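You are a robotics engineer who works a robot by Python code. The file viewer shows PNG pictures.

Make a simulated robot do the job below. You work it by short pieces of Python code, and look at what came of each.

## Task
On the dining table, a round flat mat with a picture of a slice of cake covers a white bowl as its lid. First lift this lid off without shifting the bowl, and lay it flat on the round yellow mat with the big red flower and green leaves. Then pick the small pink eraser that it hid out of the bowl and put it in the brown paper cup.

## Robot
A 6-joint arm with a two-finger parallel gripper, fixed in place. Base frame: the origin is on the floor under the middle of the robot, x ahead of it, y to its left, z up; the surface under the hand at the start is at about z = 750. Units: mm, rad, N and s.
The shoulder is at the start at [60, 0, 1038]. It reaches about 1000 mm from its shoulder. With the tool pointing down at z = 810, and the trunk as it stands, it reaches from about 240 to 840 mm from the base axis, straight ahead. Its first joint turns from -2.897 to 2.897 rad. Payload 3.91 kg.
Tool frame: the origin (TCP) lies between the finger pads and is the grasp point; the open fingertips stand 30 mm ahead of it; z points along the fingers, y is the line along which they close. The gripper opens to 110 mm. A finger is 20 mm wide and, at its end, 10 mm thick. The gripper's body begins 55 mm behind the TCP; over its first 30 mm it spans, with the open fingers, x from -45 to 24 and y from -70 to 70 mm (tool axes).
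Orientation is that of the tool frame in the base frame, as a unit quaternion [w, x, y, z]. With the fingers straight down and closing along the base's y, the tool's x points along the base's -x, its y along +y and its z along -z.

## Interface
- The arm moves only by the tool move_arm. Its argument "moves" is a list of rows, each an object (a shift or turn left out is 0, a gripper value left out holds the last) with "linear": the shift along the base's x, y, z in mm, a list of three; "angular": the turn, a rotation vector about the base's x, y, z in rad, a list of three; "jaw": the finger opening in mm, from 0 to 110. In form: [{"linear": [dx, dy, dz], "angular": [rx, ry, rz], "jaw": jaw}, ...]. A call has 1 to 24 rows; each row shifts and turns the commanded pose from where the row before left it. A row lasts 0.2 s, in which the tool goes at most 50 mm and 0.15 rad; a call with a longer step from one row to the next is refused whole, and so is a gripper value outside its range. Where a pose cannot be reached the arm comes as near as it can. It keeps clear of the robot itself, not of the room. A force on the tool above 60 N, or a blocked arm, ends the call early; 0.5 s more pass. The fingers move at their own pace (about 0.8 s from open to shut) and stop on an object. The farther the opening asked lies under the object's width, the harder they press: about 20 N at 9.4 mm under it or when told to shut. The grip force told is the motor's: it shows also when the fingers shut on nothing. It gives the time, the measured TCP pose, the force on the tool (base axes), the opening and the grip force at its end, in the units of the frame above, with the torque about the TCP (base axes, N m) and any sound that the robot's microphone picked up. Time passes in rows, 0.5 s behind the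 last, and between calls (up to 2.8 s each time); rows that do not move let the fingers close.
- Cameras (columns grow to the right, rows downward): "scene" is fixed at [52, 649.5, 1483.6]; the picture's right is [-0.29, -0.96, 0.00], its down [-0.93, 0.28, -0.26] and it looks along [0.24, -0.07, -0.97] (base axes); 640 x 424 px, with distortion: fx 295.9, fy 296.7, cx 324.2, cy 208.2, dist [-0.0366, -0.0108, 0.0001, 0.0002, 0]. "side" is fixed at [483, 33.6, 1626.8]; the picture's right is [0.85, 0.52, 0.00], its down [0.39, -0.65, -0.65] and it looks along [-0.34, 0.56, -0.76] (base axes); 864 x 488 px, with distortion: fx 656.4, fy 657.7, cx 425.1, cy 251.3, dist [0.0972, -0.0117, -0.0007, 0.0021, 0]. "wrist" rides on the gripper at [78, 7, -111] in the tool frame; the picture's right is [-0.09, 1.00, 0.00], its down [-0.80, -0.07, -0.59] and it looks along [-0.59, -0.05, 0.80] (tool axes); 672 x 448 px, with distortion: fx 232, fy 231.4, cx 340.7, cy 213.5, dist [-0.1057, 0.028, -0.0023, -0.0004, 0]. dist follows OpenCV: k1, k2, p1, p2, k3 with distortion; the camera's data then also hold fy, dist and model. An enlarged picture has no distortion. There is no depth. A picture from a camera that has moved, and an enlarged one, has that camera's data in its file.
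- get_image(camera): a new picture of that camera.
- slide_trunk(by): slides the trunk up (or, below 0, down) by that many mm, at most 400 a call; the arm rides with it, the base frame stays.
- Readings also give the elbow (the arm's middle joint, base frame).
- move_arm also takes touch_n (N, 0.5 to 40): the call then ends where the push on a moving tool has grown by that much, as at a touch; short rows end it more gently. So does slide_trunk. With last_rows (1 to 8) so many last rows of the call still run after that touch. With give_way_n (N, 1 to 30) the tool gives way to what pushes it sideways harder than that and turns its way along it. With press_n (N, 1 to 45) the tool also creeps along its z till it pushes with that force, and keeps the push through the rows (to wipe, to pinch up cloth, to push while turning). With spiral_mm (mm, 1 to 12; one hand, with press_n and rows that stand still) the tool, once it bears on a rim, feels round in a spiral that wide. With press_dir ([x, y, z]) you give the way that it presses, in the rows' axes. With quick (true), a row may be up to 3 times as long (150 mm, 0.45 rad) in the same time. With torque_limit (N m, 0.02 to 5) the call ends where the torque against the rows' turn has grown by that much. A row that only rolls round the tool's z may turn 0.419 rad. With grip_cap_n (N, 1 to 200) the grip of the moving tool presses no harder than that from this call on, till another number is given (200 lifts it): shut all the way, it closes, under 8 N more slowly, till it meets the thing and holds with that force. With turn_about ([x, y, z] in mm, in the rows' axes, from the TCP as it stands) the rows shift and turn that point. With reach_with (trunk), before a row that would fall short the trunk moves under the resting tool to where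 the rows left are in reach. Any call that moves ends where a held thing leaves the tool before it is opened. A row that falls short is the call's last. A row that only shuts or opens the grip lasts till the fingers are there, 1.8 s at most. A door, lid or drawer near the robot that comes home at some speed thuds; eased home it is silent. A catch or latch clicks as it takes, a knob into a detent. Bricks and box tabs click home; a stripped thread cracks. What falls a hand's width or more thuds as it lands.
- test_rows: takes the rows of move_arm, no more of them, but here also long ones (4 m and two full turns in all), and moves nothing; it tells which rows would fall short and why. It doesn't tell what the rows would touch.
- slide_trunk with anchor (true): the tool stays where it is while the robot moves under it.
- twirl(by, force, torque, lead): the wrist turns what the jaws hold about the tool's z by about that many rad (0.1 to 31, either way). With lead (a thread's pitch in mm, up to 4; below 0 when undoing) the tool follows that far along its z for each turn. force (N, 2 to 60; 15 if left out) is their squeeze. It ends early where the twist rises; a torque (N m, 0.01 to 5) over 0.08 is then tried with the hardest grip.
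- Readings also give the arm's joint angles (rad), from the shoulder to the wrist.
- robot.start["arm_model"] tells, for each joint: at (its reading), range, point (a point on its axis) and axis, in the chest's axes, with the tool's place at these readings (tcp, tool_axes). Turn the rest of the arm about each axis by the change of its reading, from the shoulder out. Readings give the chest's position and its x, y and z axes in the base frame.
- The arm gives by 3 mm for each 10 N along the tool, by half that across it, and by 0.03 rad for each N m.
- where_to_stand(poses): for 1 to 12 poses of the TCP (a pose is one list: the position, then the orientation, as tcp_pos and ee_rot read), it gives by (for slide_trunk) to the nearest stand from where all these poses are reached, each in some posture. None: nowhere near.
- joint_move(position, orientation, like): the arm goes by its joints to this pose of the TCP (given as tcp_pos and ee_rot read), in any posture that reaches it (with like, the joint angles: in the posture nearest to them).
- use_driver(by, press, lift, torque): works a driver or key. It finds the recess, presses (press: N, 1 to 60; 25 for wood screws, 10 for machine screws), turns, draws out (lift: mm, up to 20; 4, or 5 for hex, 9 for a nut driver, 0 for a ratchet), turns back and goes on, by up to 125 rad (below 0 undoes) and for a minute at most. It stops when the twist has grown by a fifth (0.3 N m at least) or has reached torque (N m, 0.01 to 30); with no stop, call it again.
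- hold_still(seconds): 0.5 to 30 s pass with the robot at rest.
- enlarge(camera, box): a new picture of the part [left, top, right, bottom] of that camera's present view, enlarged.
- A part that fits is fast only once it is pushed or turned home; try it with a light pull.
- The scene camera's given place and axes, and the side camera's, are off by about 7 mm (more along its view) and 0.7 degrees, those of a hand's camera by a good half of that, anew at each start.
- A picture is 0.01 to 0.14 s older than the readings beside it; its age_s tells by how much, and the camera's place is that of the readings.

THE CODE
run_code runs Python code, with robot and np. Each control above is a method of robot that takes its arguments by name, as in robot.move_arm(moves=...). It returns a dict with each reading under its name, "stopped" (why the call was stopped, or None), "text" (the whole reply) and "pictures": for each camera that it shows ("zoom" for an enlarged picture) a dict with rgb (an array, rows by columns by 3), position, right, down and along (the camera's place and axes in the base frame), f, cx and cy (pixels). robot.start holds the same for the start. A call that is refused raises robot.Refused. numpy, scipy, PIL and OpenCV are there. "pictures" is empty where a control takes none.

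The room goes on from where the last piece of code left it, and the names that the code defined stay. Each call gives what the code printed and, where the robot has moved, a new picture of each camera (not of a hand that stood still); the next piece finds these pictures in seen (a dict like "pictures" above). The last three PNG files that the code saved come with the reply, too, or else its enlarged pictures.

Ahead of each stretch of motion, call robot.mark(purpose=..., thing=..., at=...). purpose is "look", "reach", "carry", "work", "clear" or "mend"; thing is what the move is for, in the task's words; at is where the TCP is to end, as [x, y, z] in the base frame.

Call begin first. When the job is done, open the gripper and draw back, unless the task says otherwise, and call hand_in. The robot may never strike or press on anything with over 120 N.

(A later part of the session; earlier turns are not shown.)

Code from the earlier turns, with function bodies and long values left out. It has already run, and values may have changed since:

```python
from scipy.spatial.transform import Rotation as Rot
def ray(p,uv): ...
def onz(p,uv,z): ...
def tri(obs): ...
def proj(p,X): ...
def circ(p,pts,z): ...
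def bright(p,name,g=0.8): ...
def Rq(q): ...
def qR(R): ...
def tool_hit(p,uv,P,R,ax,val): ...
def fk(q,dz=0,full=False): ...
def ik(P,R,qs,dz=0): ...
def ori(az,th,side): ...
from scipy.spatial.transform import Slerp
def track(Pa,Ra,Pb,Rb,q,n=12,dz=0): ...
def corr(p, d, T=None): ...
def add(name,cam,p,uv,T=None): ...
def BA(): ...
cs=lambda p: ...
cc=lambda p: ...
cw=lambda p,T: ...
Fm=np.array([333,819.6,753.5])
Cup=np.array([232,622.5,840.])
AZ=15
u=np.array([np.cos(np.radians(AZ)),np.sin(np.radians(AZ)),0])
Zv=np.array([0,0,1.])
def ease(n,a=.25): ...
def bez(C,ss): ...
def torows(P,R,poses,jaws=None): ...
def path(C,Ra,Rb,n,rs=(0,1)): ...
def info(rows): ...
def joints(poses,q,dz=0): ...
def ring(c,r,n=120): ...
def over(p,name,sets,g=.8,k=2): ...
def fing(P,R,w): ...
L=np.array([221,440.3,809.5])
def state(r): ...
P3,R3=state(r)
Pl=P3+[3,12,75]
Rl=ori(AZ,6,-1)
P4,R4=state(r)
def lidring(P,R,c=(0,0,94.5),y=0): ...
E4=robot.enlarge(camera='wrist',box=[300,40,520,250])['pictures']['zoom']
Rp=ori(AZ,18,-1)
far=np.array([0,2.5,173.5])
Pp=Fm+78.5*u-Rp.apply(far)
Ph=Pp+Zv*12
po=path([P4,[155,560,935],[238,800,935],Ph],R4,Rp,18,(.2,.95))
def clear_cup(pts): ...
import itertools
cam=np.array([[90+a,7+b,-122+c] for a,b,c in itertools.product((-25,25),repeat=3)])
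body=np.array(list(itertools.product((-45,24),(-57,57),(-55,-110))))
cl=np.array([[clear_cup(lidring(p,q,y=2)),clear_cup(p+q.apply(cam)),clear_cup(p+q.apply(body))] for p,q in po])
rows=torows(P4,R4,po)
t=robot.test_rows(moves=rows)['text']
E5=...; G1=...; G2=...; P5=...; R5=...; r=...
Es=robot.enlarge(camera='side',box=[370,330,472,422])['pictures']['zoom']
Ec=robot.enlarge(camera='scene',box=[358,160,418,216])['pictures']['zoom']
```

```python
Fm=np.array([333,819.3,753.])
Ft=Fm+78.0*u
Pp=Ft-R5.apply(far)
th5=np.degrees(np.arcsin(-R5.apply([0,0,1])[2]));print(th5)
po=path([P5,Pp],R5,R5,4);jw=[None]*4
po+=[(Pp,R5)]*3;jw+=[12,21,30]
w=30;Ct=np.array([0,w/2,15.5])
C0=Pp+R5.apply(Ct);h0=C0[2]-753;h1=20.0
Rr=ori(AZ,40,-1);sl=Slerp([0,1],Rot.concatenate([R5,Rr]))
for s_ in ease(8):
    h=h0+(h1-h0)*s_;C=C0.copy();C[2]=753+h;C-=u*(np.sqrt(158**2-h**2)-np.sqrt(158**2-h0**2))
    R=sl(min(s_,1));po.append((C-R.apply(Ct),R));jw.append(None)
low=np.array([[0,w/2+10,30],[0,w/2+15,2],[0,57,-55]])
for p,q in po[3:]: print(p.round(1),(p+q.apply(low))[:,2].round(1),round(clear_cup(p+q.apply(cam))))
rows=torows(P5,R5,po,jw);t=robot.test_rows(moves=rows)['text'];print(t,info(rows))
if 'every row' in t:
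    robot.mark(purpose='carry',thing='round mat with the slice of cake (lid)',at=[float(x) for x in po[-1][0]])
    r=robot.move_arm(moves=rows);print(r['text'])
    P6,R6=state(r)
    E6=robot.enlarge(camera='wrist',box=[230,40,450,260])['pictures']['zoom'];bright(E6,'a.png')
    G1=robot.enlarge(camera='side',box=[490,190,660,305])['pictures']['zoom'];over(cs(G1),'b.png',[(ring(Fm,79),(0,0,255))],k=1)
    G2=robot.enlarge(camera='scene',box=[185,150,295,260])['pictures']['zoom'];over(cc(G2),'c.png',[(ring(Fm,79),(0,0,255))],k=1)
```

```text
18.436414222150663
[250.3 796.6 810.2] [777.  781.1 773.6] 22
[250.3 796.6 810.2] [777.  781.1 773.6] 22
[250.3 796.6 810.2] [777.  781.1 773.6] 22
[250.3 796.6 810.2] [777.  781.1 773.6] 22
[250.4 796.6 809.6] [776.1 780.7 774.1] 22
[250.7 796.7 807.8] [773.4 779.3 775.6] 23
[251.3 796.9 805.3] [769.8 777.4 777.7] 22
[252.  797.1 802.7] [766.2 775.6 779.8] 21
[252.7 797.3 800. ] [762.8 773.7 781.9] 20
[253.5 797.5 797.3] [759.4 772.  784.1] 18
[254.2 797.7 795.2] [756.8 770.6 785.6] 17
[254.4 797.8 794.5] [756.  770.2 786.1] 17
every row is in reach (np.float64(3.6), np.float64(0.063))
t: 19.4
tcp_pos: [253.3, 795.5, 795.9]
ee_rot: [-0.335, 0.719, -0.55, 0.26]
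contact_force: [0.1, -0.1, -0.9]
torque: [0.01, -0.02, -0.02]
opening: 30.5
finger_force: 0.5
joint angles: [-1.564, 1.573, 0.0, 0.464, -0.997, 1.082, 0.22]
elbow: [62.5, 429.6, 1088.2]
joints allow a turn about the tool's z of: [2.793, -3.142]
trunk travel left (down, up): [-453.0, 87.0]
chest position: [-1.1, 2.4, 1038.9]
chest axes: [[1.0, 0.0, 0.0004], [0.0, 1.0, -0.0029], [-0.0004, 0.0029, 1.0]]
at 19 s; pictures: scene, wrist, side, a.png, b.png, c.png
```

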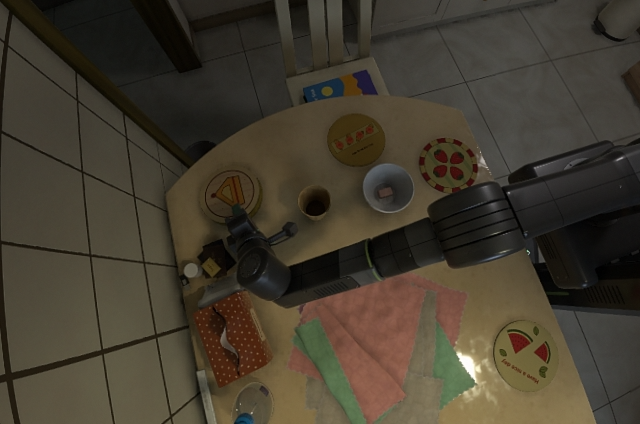

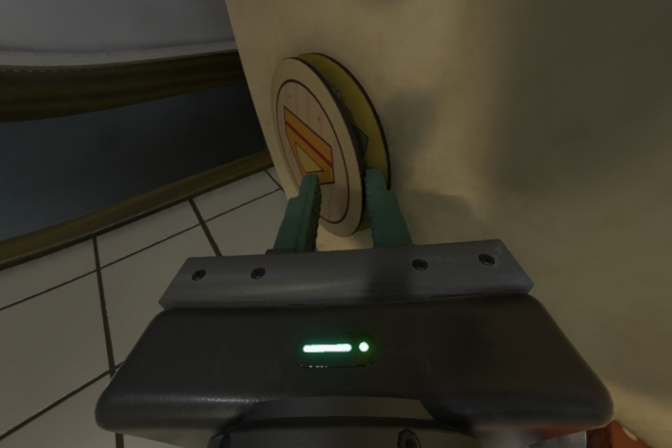

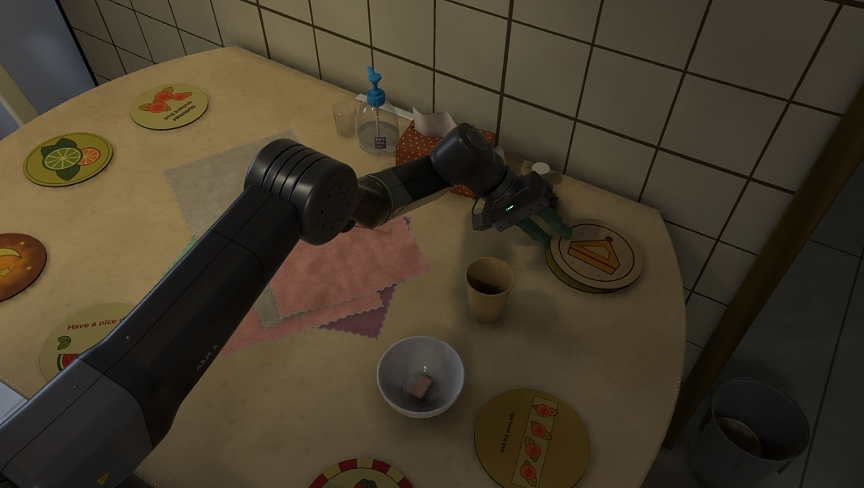

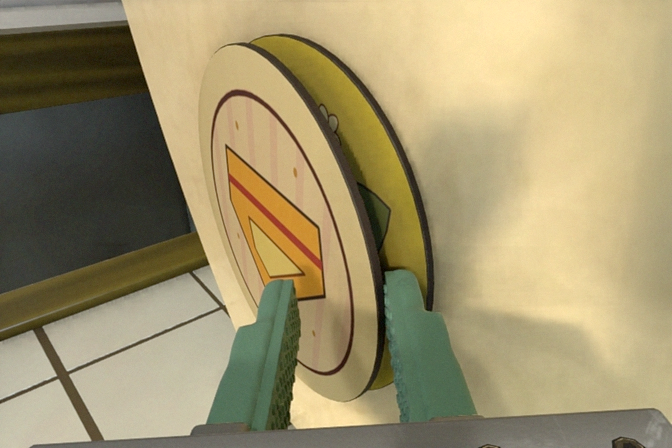

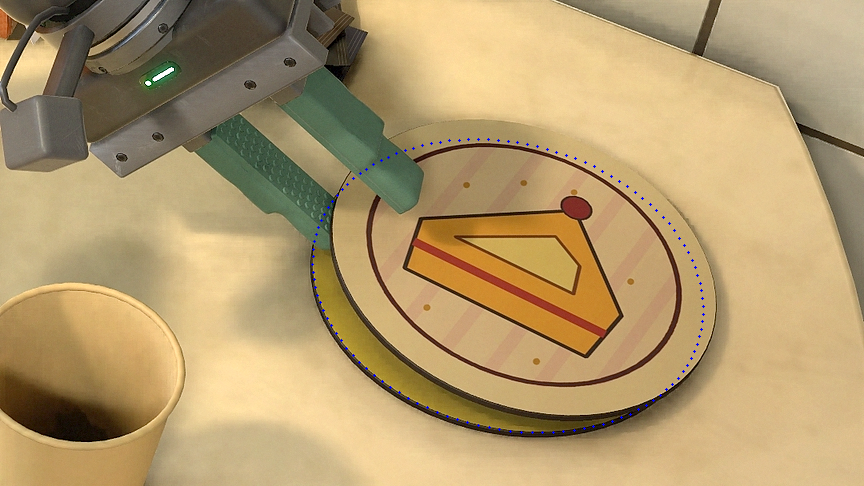

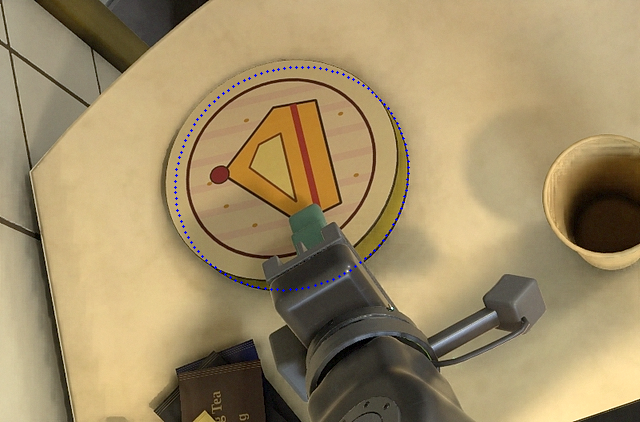

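```python
off=[(2,-.5),(5,-1.2),(8,-1.8),(11,-2),(14,-2),(18,-2),(23,-1),(28,3),(32,10)]
po=[(P6-u*a+Zv*b,R6) for a,b in off]
print(min(clear_cup(p+q.apply(cam)) for p,q in po))
robot.mark(purpose='clear',thing='round mat with the slice of cake (lid)',at=[float(x) for x in po[-1][0]])
r=robot.move_arm(moves=torows(P6,R6,po));print(r['text'])
P7,R7=state(r)
E7=robot.enlarge(camera='wrist',box=[200,40,420,260])['pictures']['zoom'];bright(E7,'a.png')
G1=robot.enlarge(camera='side',box=[490,190,660,305])['pictures']['zoom'];over(cs(G1),'b.png',[(ring(Fm,79),(0,0,255))],k=1)
G2=robot.enlarge(camera='scene',box=[185,150,295,260])['pictures']['zoom'];over(cc(G2),'c.png',[(ring(Fm,79),(0,0,255))],k=1)
for z in(754,757,760): print('floor',z,circ(cs(Es),[(330,320),(432,231),(535,320),(432,413)],z),circ(cc(Ec),[(210,250),(290,174),(376,255),(295,332)],z))
for z in(804,807): print('rim',z,circ(cs(Es),[(196,235),(432,29),(666,235),(432,446)],z),circ(cc(Ec),[(130,205),(315,25),(519,215),(330,399)],z))
for z in(766,769,772):
    print(z,[onz(cs(Es),q,z)[:2].round(1).tolist() for q in[(432,236),(497,266),(432,365),(366,329)]])
    print(z,[onz(cc(Ec),q,z)[:2].round(1).tolist() for q in[(264,281),(244,227),(338,200),(358,252)]])
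```

```text
17.43075816877694
t: 21.7
tcp_pos: [222.4, 789.5, 807.6]
ee_rot: [-0.335, 0.719, -0.55, 0.26]
contact_force: [0.8, 0.4, 0.1]
torque: [0.02, -0.01, 0.05]
opening: 30.0
finger_force: 0.0
joint angles: [-1.604, 1.524, 0.0, 0.546, -1.002, 1.094, 0.272]
elbow: [44.8, 425.6, 1108.1]
joints allow a turn about the tool's z of: [2.618, -3.142]
trunk travel left (down, up): [-453.0, 87.0]
chest position: [-1.2, 2.4, 1038.9]
chest axes: [[1.0, 0.0, 0.0005], [0.0, 1.0, -0.0029], [-0.0005, 0.0029, 1.0]]
floor 754 (array([219.5, 442.4,  28.3]), np.float64(0.1)) (array([221.3, 439.7,  28.4]), np.float64(0.0))
floor 757 (array([220.4, 441. ,  28.2]), np.float64(0.1)) (array([220.6, 440.6,  28.3]), np.float64(0.0))
floor 760 (array([221.3, 439.6,  28.1]), np.float64(0.1)) (array([219.9, 441.4,  28.2]), np.float64(0.0))
rim 804 (array([219.6, 442.1,  62.9]), np.float64(0.4)) (array([220.7, 439.5,  62.8]), np.float64(0.4))
rim 807 (array([220.5, 440.6,  62.6]), np.float64(0.4)) (array([220. , 440.5,  62.5]), np.float64(0.4))
766 [[209.1, 459.0], [229.4, 460.4], [230.1, 425.2], [209.1, 425.0]]
766 [[211.9, 456.0], [231.9, 456.0], [231.5, 422.2], [212.1, 422.2]]
769 [[210.0, 457.5], [230.2, 458.9], [231.0, 423.8], [210.0, 423.6]]
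769 [[211.2, 456.8], [231.1, 456.8], [230.8, 423.2], [211.5, 423.1]]
772 [[211.0, 456.0], [231.1, 457.4], [231.9, 422.5], [211.0, 422.3]]
772 [[210.6, 457.6], [230.3, 457.6], [230.0, 424.1], [210.8, 424.1]]
at 22 s; pictures: scene, wrist, side, a.png, b.png, c.png
```

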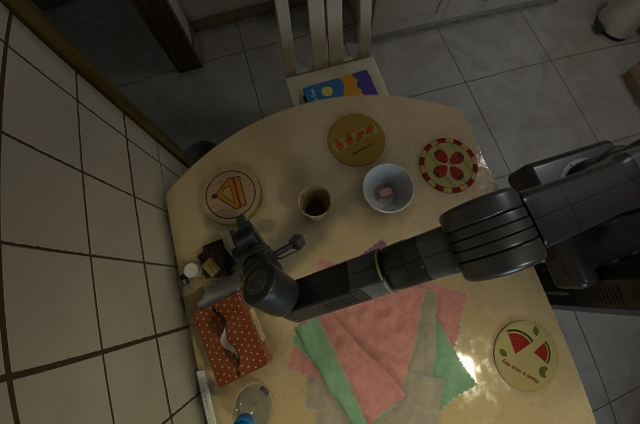

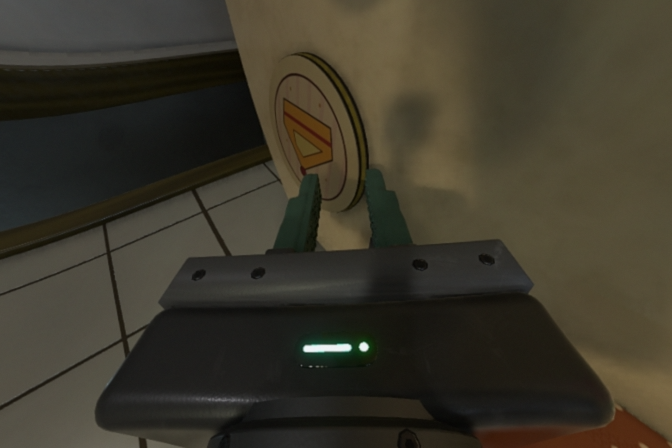

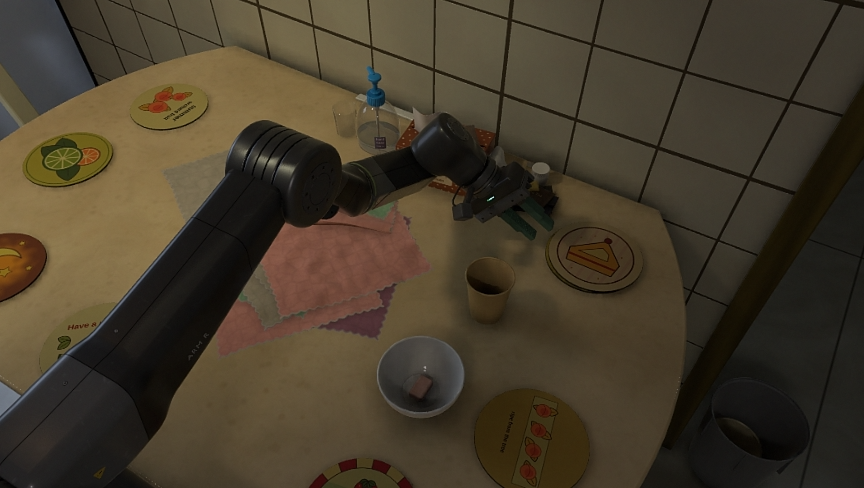

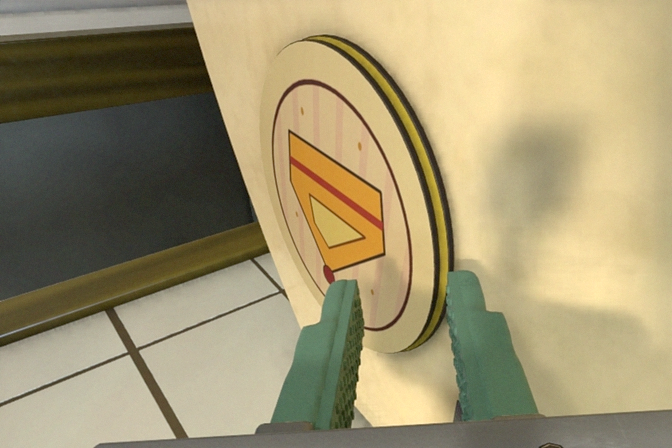

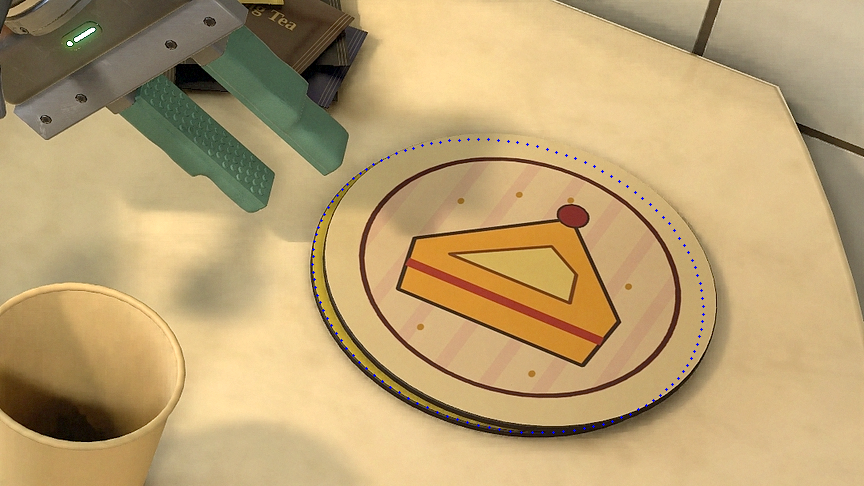

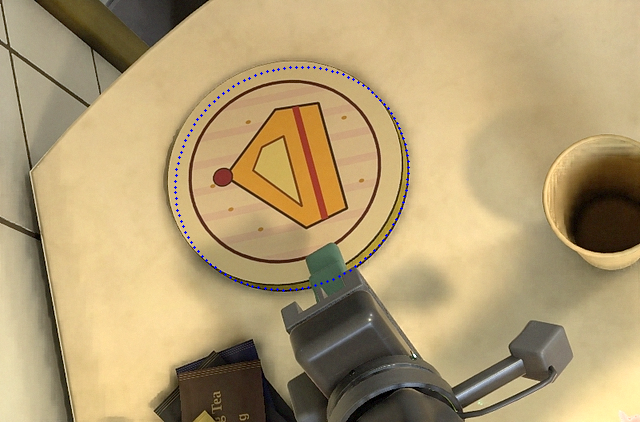

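```python
Er=np.array([220.8,440.3,763.]);Re=ori(0,90,-1)
Phv=np.array([*Er[:2],830.])
po=path([P7,[205,795,960],[220,445,1010],Phv],R7,Re,20,(.05,.8))
jw=[None]*4+[36]+[None]*15
cl=np.array([[clear_cup(fing(p,q,36)),clear_cup(p+q.apply(cam)),clear_cup(p+q.apply(body))] for p,q in po]);print(cl.min(0))
def clear_bowl(pts):
    d=np.abs(np.hypot(*(pts[:,:2]-Er[:2]).T)-61);h=pts[:,2]-808
    return np.hypot(d,np.maximum(h,0)).min()
cb=min(clear_bowl(fing(p,q,36)) for p,q in po);print(cb,np.array([p for p,q in po]).round()[::2])
rows=torows(P7,R7,po,jw);t=robot.test_rows(moves=rows)['text'];print(t,info(rows))
if 'every row' in t and cl.min()>18 and cb>15:
    robot.mark(purpose='reach',thing='small pink eraser',at=[float(x) for x in Phv])
    r=robot.move_arm(moves=rows);print(r['text'])
    P8,R8=state(r)
    def box(c,h):
        t=np.linspace(-1,1,15);return np.array(c)+np.array([[a*h[0],b*h[1],0] for a in(-1,1) for b in t]+[[b*h[0],a*h[1],0] for a in(-1,1) for b in t])
    E8=robot.enlarge(camera='wrist',box=[260,95,430,215])['pictures']['zoom']
    over(cw(E8,R8),'a.png',[(box([*Er[:2],769],(11,17.5)),(255,0,0)),(ring([*Er[:2],757],28.2),(0,0,255)),(fing(P8,R8,36),(255,255,0))])
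    G1=robot.enlarge(camera='side',box=[370,330,472,422])['pictures']['zoom'];over(cs(G1),'b.png',[(fing(P8,R8,36),(255,255,0))],k=1)
    G2=robot.enlarge(camera='scene',box=[358,155,428,216])['pictures']['zoom'];over(cc(G2),'c.png',[(fing(P8,R8,36),(255,255,0))],k=1)
```

```text
[ 51.19369132  40.35141165 101.25767208]
31.21157644215923 [[222. 790. 811.]
 [219. 786. 836.]
 [216. 761. 880.]
 [214. 710. 917.]
 [214. 650. 938.]
 [215. 586. 945.]
 [217. 523. 935.]
 [219. 469. 902.]
 [221. 444. 858.]
 [221. 440. 833.]]
every row is in reach (np.float64(32.0), np.float64(0.081))
t: 26.0
tcp_pos: [219.7, 440.7, 829.2]
ee_rot: [-0.001, -0.704, 0.71, -0.002]
contact_force: [-0.2, -0.2, -0.4]
torque: [-0.01, -0.03, -0.03]
opening: 36.2
finger_force: 0.0
joint angles: [-1.361, 0.86, 0.0, 1.662, -0.002, 0.621, -0.201]
elbow: [122.6, 287.5, 1357.7]
joints allow a turn about the tool's z of: [3.142, -2.793]
trunk travel left (down, up): [-453.0, 87.0]
chest position: [-0.3, 2.2, 1038.2]
chest axes: [[1.0, 0.0, 0.0], [0.0, 1.0, -0.0019], [0.0, 0.0019, 1.0]]
at 26 s; pictures: scene, wrist, side, a.png, b.png, c.png
```

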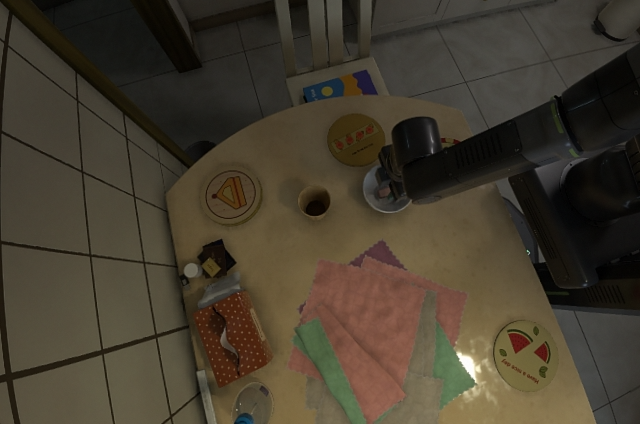

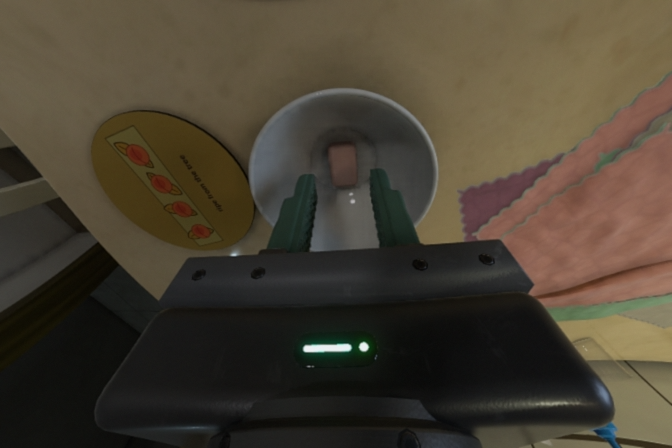

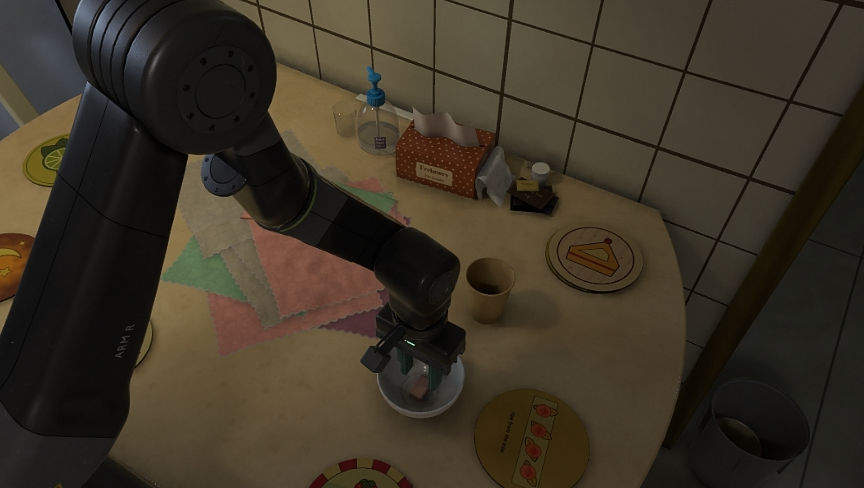

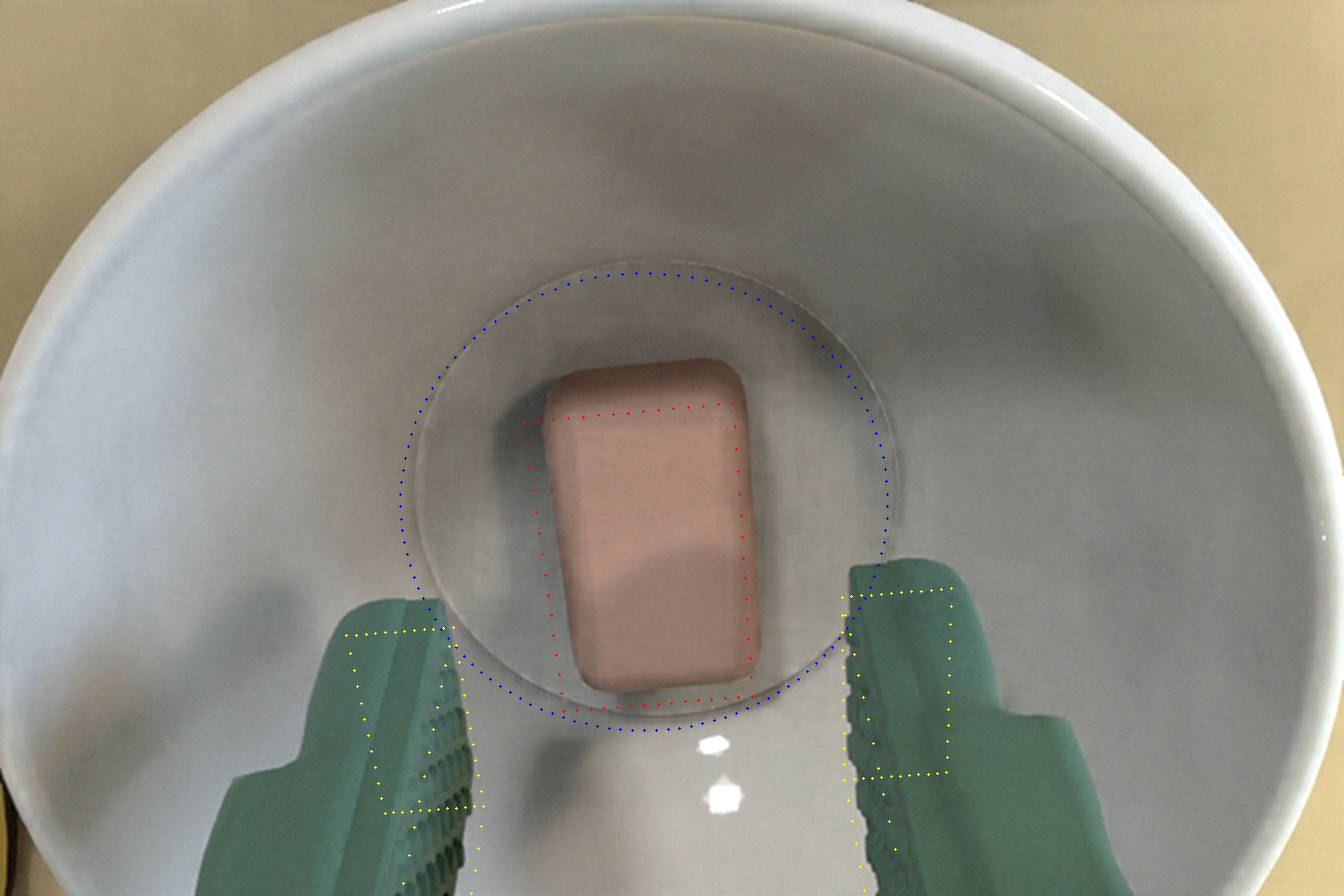

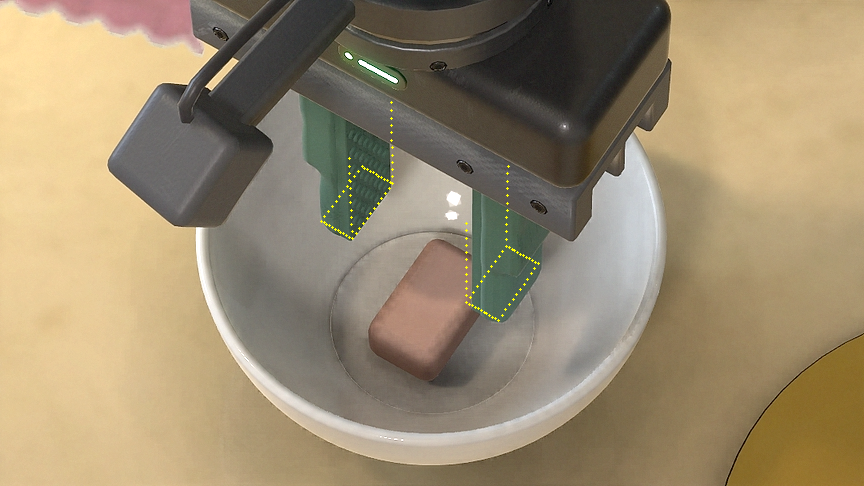

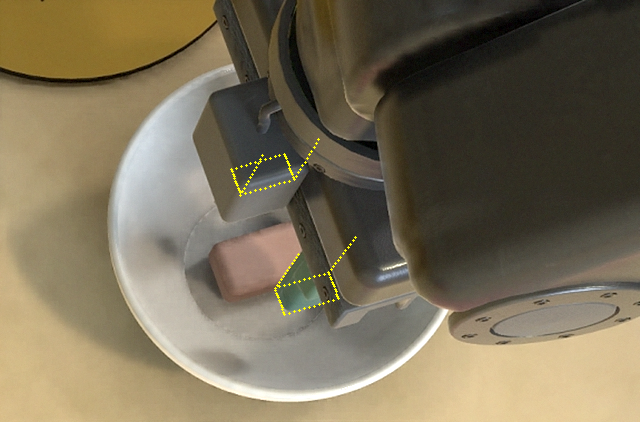

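```python
Pe=np.array([220.2,440.3,790.3])
po=path([P8,Pe],R8,Re,6);rows=torows(P8,R8,po)
robot.mark(purpose='reach',thing='small pink eraser',at=[float(x) for x in Pe])
r=robot.move_arm(moves=rows);print(r['text'])
if not r['stopped'] and np.linalg.norm(r['contact_force'])<4:
    r=robot.move_arm(moves=[{'jaw':0},{}]);print(r['text'])
P9,R9=state(r)
E9=robot.enlarge(camera='wrist',box=[270,120,420,230])['pictures']['zoom'];bright(E9,'a.png')
Cs=robot.enlarge(camera='side',box=[450,250,530,330])['pictures']['zoom'];Cc=robot.enlarge(camera='scene',box=[290,180,340,226])['pictures']['zoom']
sets=[(ring(Cup,38),(255,0,0)),(ring(Cup,34.5),(0,255,0)),(ring([*Cup[:2],749],25),(0,0,255))]
over(cs(Cs),'b.png',sets,k=1);over(cc(Cc),'c.png',sets,g=.5,k=1)
```

```text
t: 27.7
tcp_pos: [221.8, 438.6, 791.0]
ee_rot: [-0.003, 0.707, -0.707, -0.002]
contact_force: [-2.5, 0.6, 5.2]
torque: [-0.01, -0.09, 0.0]
opening: 35.8
finger_force: 0.1
joint angles: [-1.356, 0.941, 0.0, 1.662, 0.0, 0.531, -0.216]
elbow: [131.6, 309.2, 1335.5]
joints allow a turn about the tool's z of: [3.142, -2.793]
trunk travel left (down, up): [-453.0, 87.0]
chest position: [-0.6, 1.9, 1038.3]
chest axes: [[1.0, 0.0001, 0.0003], [-0.0001, 1.0, -0.0017], [-0.0003, 0.0017, 1.0]]
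at 28 s; pictures: scene, wrist, side, a.png, b.png, c.png
```

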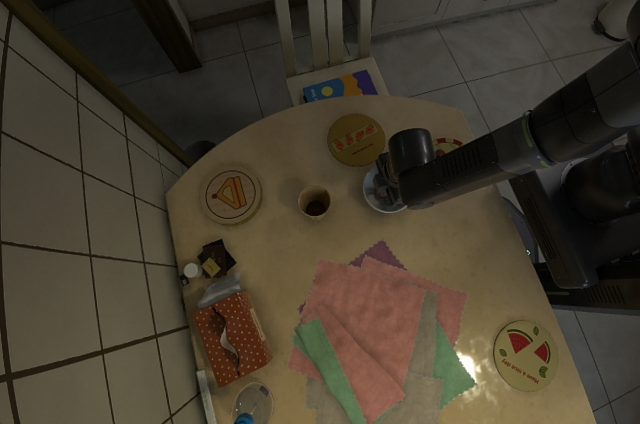

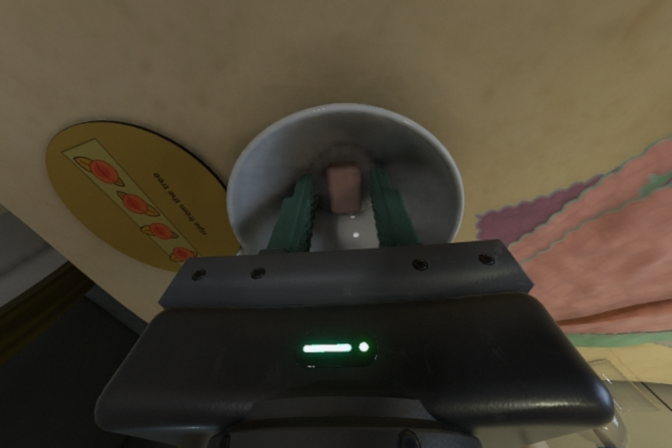

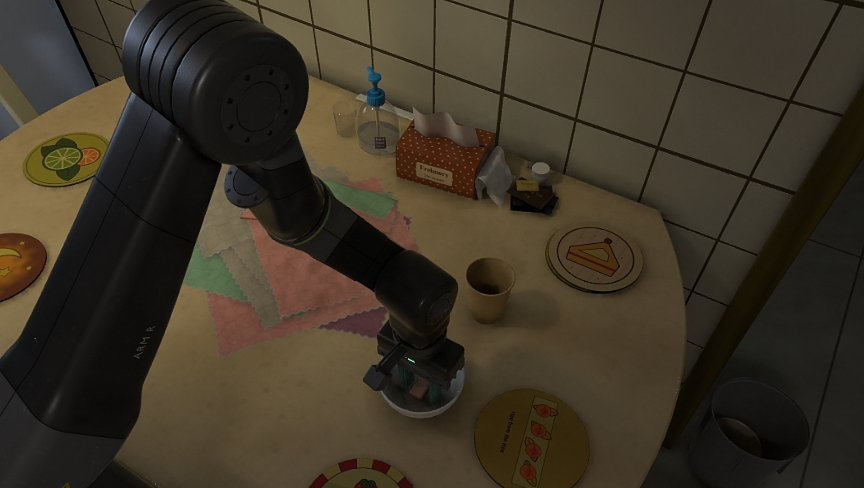

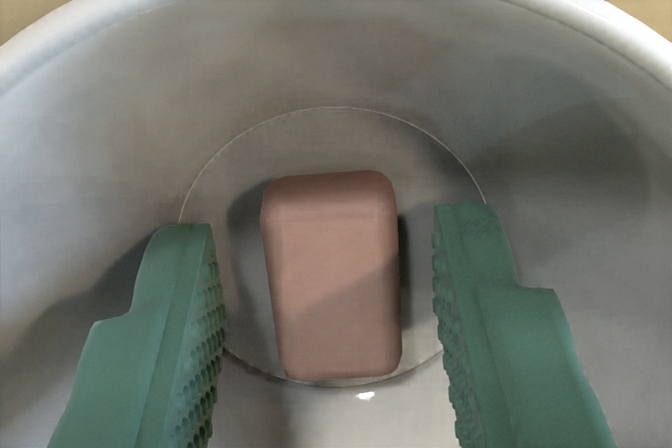

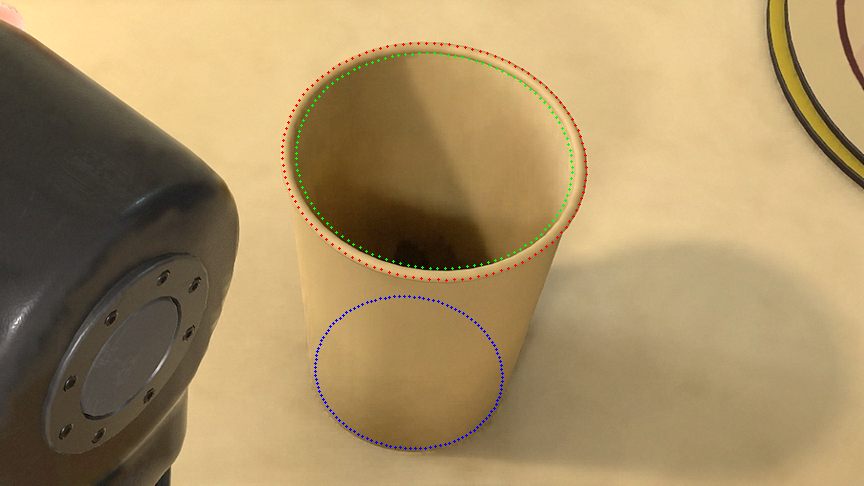

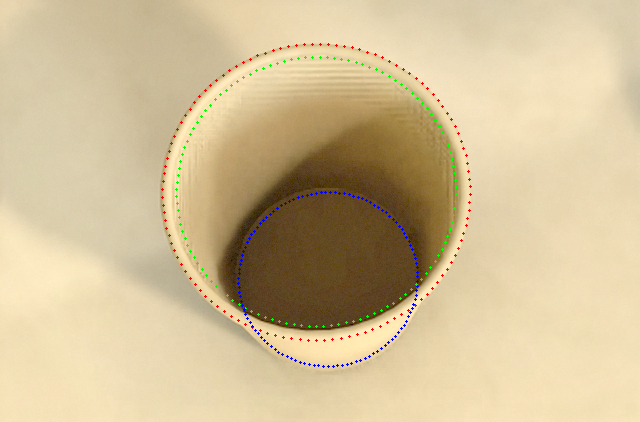

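```python
robot.mark(purpose='reach',thing='small pink eraser',at=[220.5,439.2,792.0])
r=robot.move_arm(moves=[{'linear':[-1.3,0.6,1.0],'jaw':27},{'jaw':0},{}]);print(r['text'])
P9,R9=state(r)
E9=robot.enlarge(camera='wrist',box=[270,120,420,230])['pictures']['zoom'];bright(E9,'a.png')
G1=robot.enlarge(camera='side',box=[370,330,472,422])['pictures']['zoom'];over(cs(G1),'b.png',[(ring([220.5,440.6,807],62.6),(255,0,0))],k=1)
```

```text
t: 28.5
tcp_pos: [219.6, 439.2, 790.7]
ee_rot: [-0.003, 0.708, -0.707, -0.002]
contact_force: [-0.4, 0.1, 2.2]
mean force: [-0.45, -0.09, 1.94]
torque: [-0.02, 0.0, 0.01]
opening: 21.0
finger_force: 19.7
joint angles: [-1.36, 0.942, 0.0, 1.662, 0.003, 0.529, -0.216]
elbow: [127.1, 311.7, 1330.8]
joints allow a turn about the tool's z of: [3.142, -2.793]
trunk travel left (down, up): [-453.0, 87.0]
chest position: [-0.4, 2.1, 1038.2]
chest axes: [[1.0, 0.0, 0.0001], [0.0, 1.0, -0.0018], [-0.0001, 0.0018, 1.0]]
at 29 s; pictures: scene, wrist, side, a.png, b.png
```

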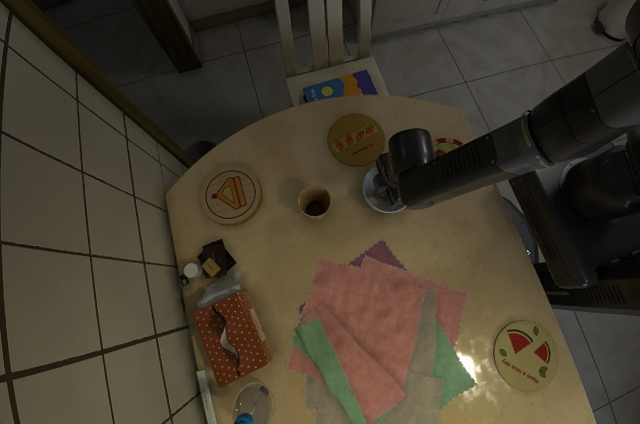

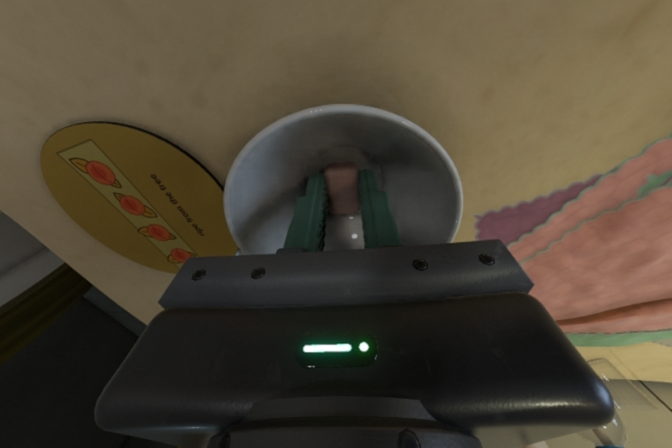

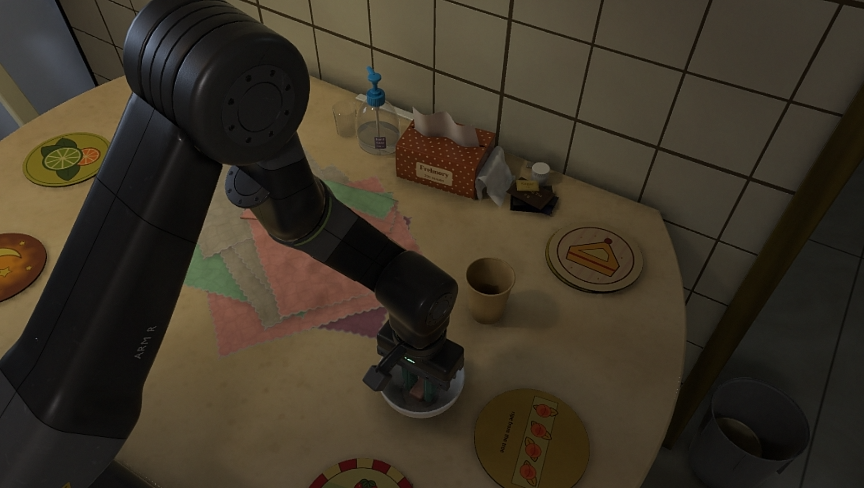

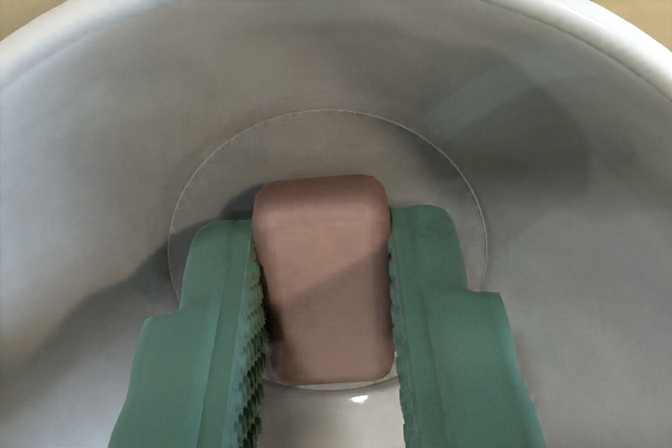

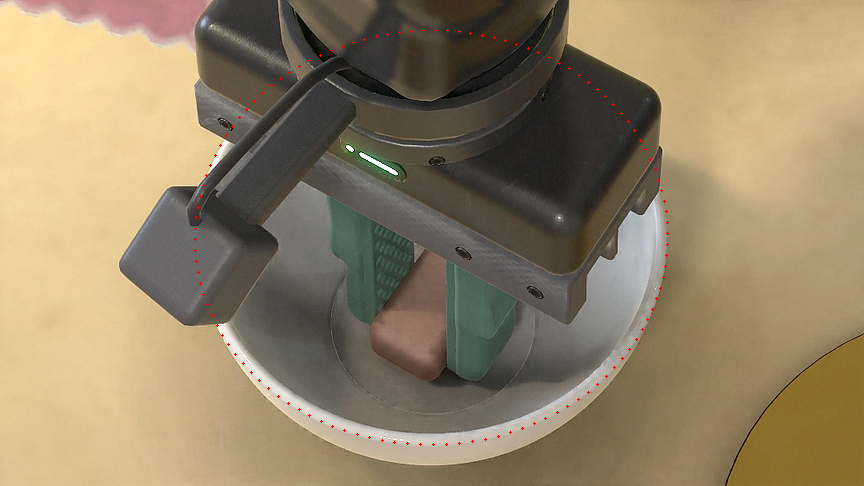

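```python
Pc=np.array([232,622.5,880.])
po=path([P9,[219.6,439.2,915],[232,620,985],Pc],R9,Re,14)
def held(p,q): return np.r_[fing(p,q,21),p+q.apply([[a,b,34] for a in(-19,19) for b in(-11,11)])]
c1=min(clear_cup(held(p,q)) for p,q in po[:-3]);c2=min(clear_bowl(held(p,q)) for p,q in po);print(c1,c2,np.array([p for p,q in po]).round())
rows=torows(P9,R9,po);t=robot.test_rows(moves=rows)['text'];print(t,info(rows))
if 'every row' in t and min(c1,c2)>18:
    robot.mark(purpose='carry',thing='small pink eraser',at=[float(x) for x in Pc])
    r=robot.move_arm(moves=rows);print(r['text'])
    P10,R10=state(r)
    E10=robot.enlarge(camera='wrist',box=[260,110,430,250])['pictures']['zoom'];over(cw(E10,R10),'a.png',sets+[(fing(P10,R10,21),(255,255,0))])
    G1=robot.enlarge(camera='side',box=[440,220,550,330])['pictures']['zoom'];over(cs(G1),'b.png',sets+[(fing(P10,R10,21),(255,255,0))],k=1)
```

```text
38.56898147004597 27.533882241613245 [[220. 439. 795.]
 [220. 440. 807.]
 [220. 444. 826.]
 [221. 455. 852.]
 [222. 470. 875.]
 [223. 489. 895.]
 [225. 511. 911.]
 [226. 536. 924.]
 [228. 562. 931.]
 [230. 590. 929.]
 [231. 612. 914.]
 [232. 621. 896.]
 [232. 622. 884.]
 [232. 622. 880.]]
every row is in reach (np.float64(27.7), np.float64(0.001))
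t: 31.6
tcp_pos: [230.9, 620.4, 881.0]
ee_rot: [0.001, 0.708, -0.706, 0.002]
contact_force: [0.5, -0.4, 0.1]
torque: [0.03, 0.01, -0.01]
opening: 21.0
finger_force: 19.8
joint angles: [-1.401, 1.038, 0.0, 1.021, 0.0, 1.086, -0.171]
elbow: [119.7, 339.2, 1301.1]
joints allow a turn about the tool's z of: [3.142, -2.793]
trunk travel left (down, up): [-453.0, 87.0]
chest position: [-0.3, 2.7, 1038.2]
chest axes: [[1.0, 0.0, 0.0], [0.0, 1.0, -0.0024], [0.0, 0.0024, 1.0]]
at 32 s; pictures: scene, wrist, side, a.png, b.png
```

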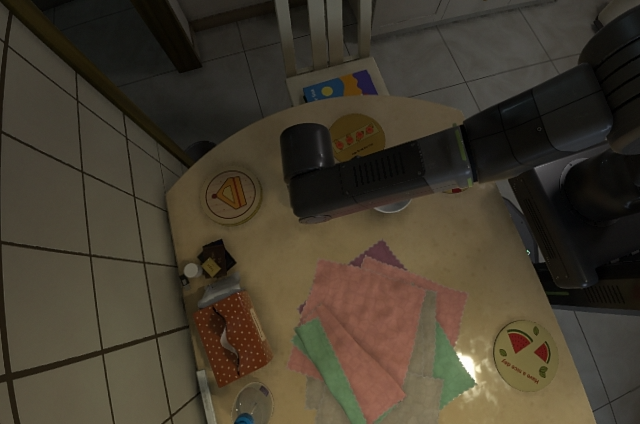

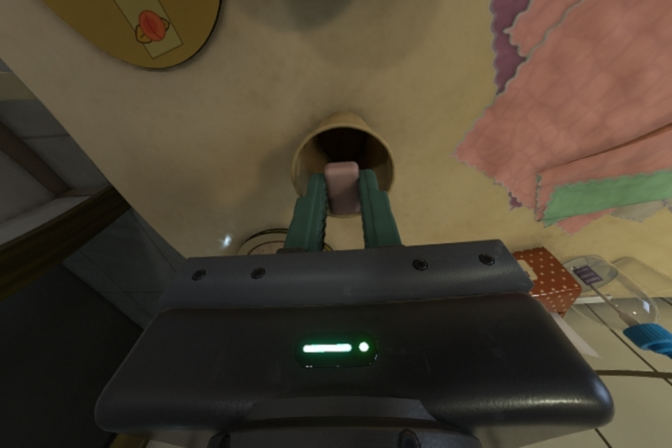

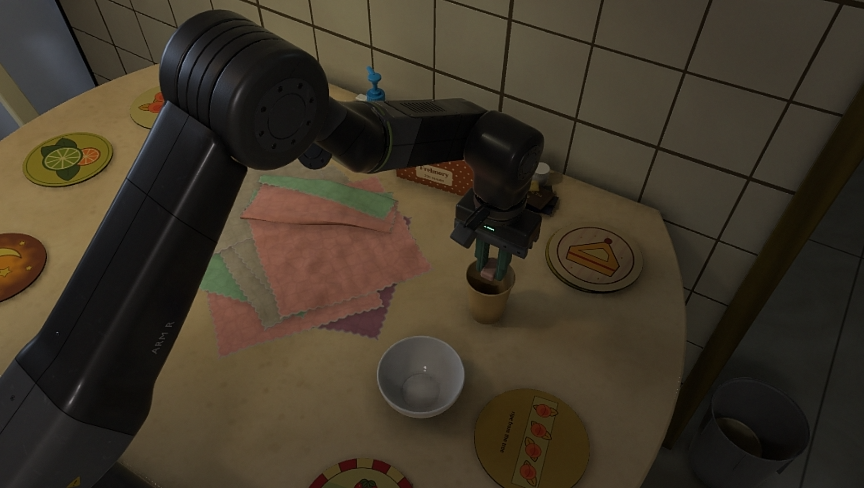

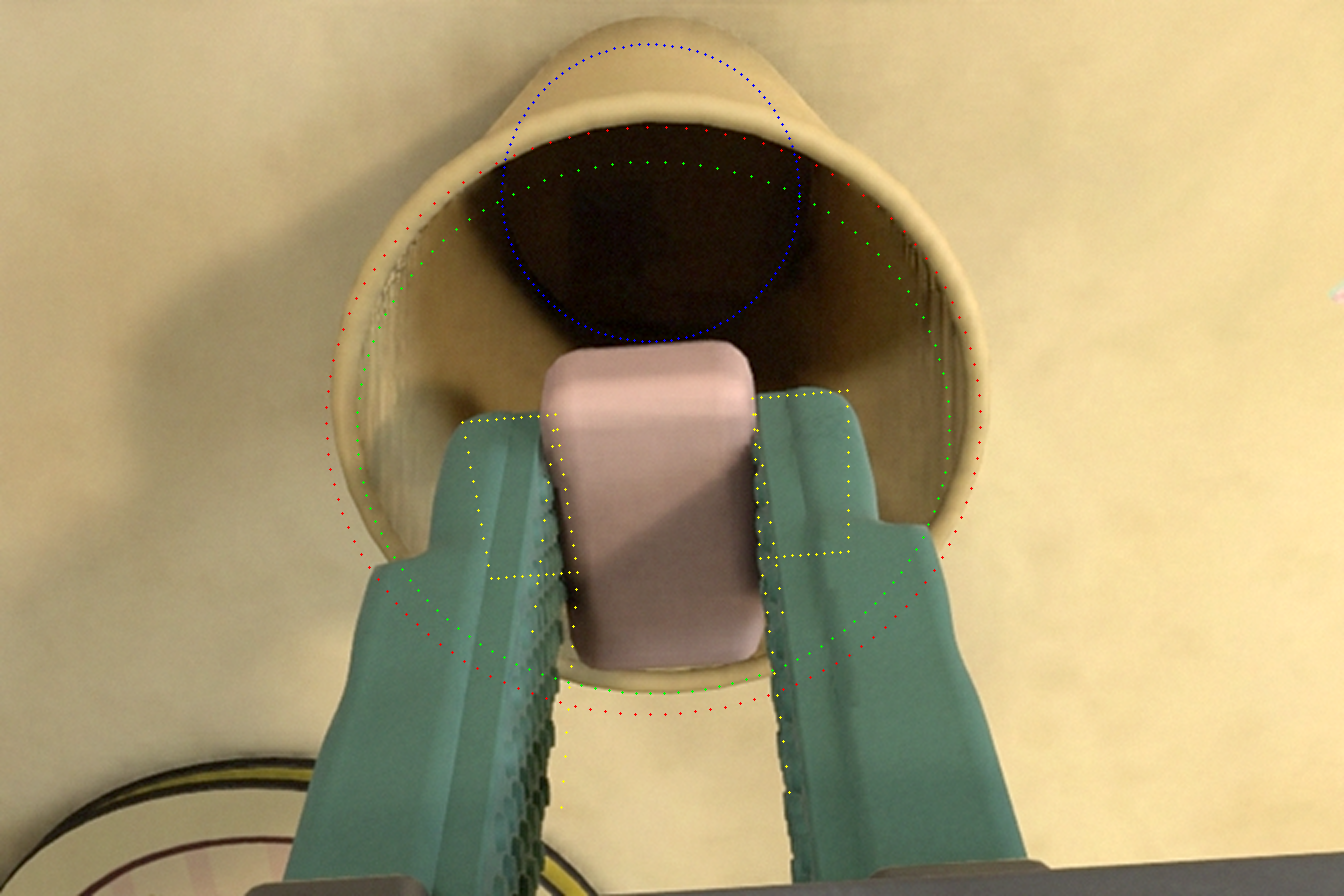

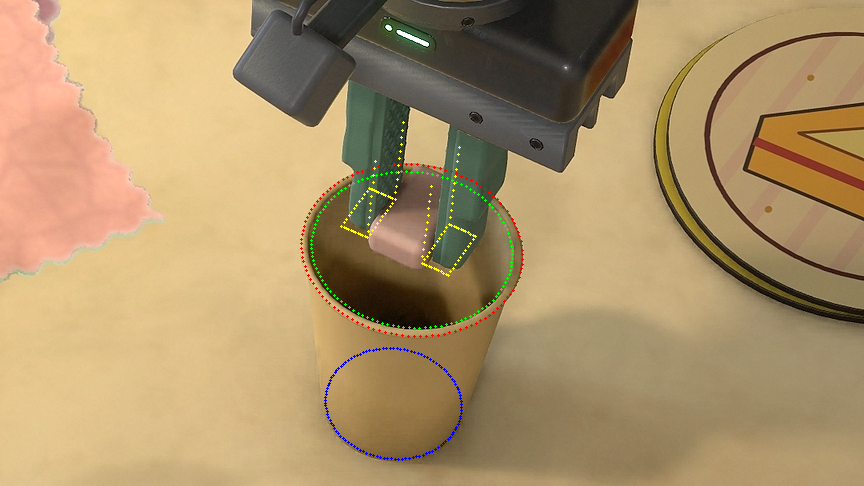

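```python
print(circ(cw(E10,R10),np.array([(335,400),(660,92),(990,380),(660,692)])/2,840))
Pd=np.array([231.0,620.0,817.])
robot.mark(purpose='carry',thing='small pink eraser',at=[float(x) for x in Pd])
r=robot.move_arm(moves=torows(P10,R10,path([P10,Pd],R10,R10,7)));print(r['text'])
P11,R11=state(r)
E11=robot.enlarge(camera='wrist',box=[240,130,450,270])['pictures']['zoom'];over(cw(E11,R11),'a.png',sets[:2],k=1)
if not r['stopped'] and np.linalg.norm(r['contact_force'])<2 and abs(P11[0]-231.3)<2:
    robot.mark(purpose='clear',thing='small pink eraser',at=[float(x) for x in Pd])
    r=robot.move_arm(moves=[{'jaw':26}]);print(r['text'])
    P11,R11=state(r)
E12=robot.enlarge(camera='wrist',box=[240,130,450,270])['pictures']['zoom'];bright(E12,'b.png',.6)
G1=robot.enlarge(camera='side',box=[440,220,550,330])['pictures']['zoom'];over(cs(G1),'c.png',sets,k=1)
```

```text
(array([230.6, 619.2,  37.8]), np.float64(0.1))
t: 33.3
tcp_pos: [232.7, 620.3, 815.5]
ee_rot: [0.001, 0.708, -0.706, 0.002]
contact_force: [-0.3, 0.5, -0.3]
torque: [-0.05, 0.02, 0.02]
opening: 21.0
finger_force: 19.8
joint angles: [-1.4, 1.136, 0.0, 1.028, 0.0, 0.979, -0.173]
elbow: [123.5, 366.1, 1264.6]
joints allow a turn about the tool's z of: [3.142, -2.793]
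trunk travel left (down, up): [-453.0, 87.0]
chest position: [-0.0, 2.5, 1038.9]
chest axes: [[1.0, 0.0, 0.0], [0.0, 1.0, -0.0025], [0.0, 0.0025, 1.0]]
t: 34.1
tcp_pos: [233.0, 622.1, 816.8]
ee_rot: [0.002, 0.708, -0.706, 0.002]
contact_force: [0.5, -0.6, 0.0]
mean force: [0.2, -0.16, -0.27]
torque: [0.02, 0.0, 0.01]
opening: 25.9
finger_force: 0.0
joint angles: [-1.4, 1.136, 0.0, 1.025, 0.0, 0.983, -0.173]
elbow: [122.8, 364.7, 1264.4]
joints allow a turn about the tool's z of: [3.142, -2.793]
trunk travel left (down, up): [-453.0, 87.0]
chest position: [-0.0, 2.5, 1038.9]
chest axes: [[1.0, 0.0, 0.0], [0.0, 1.0, -0.0025], [0.0, 0.0025, 1.0]]
at 34 s; pictures: scene, wrist, side, a.png, b.png, c.png
```

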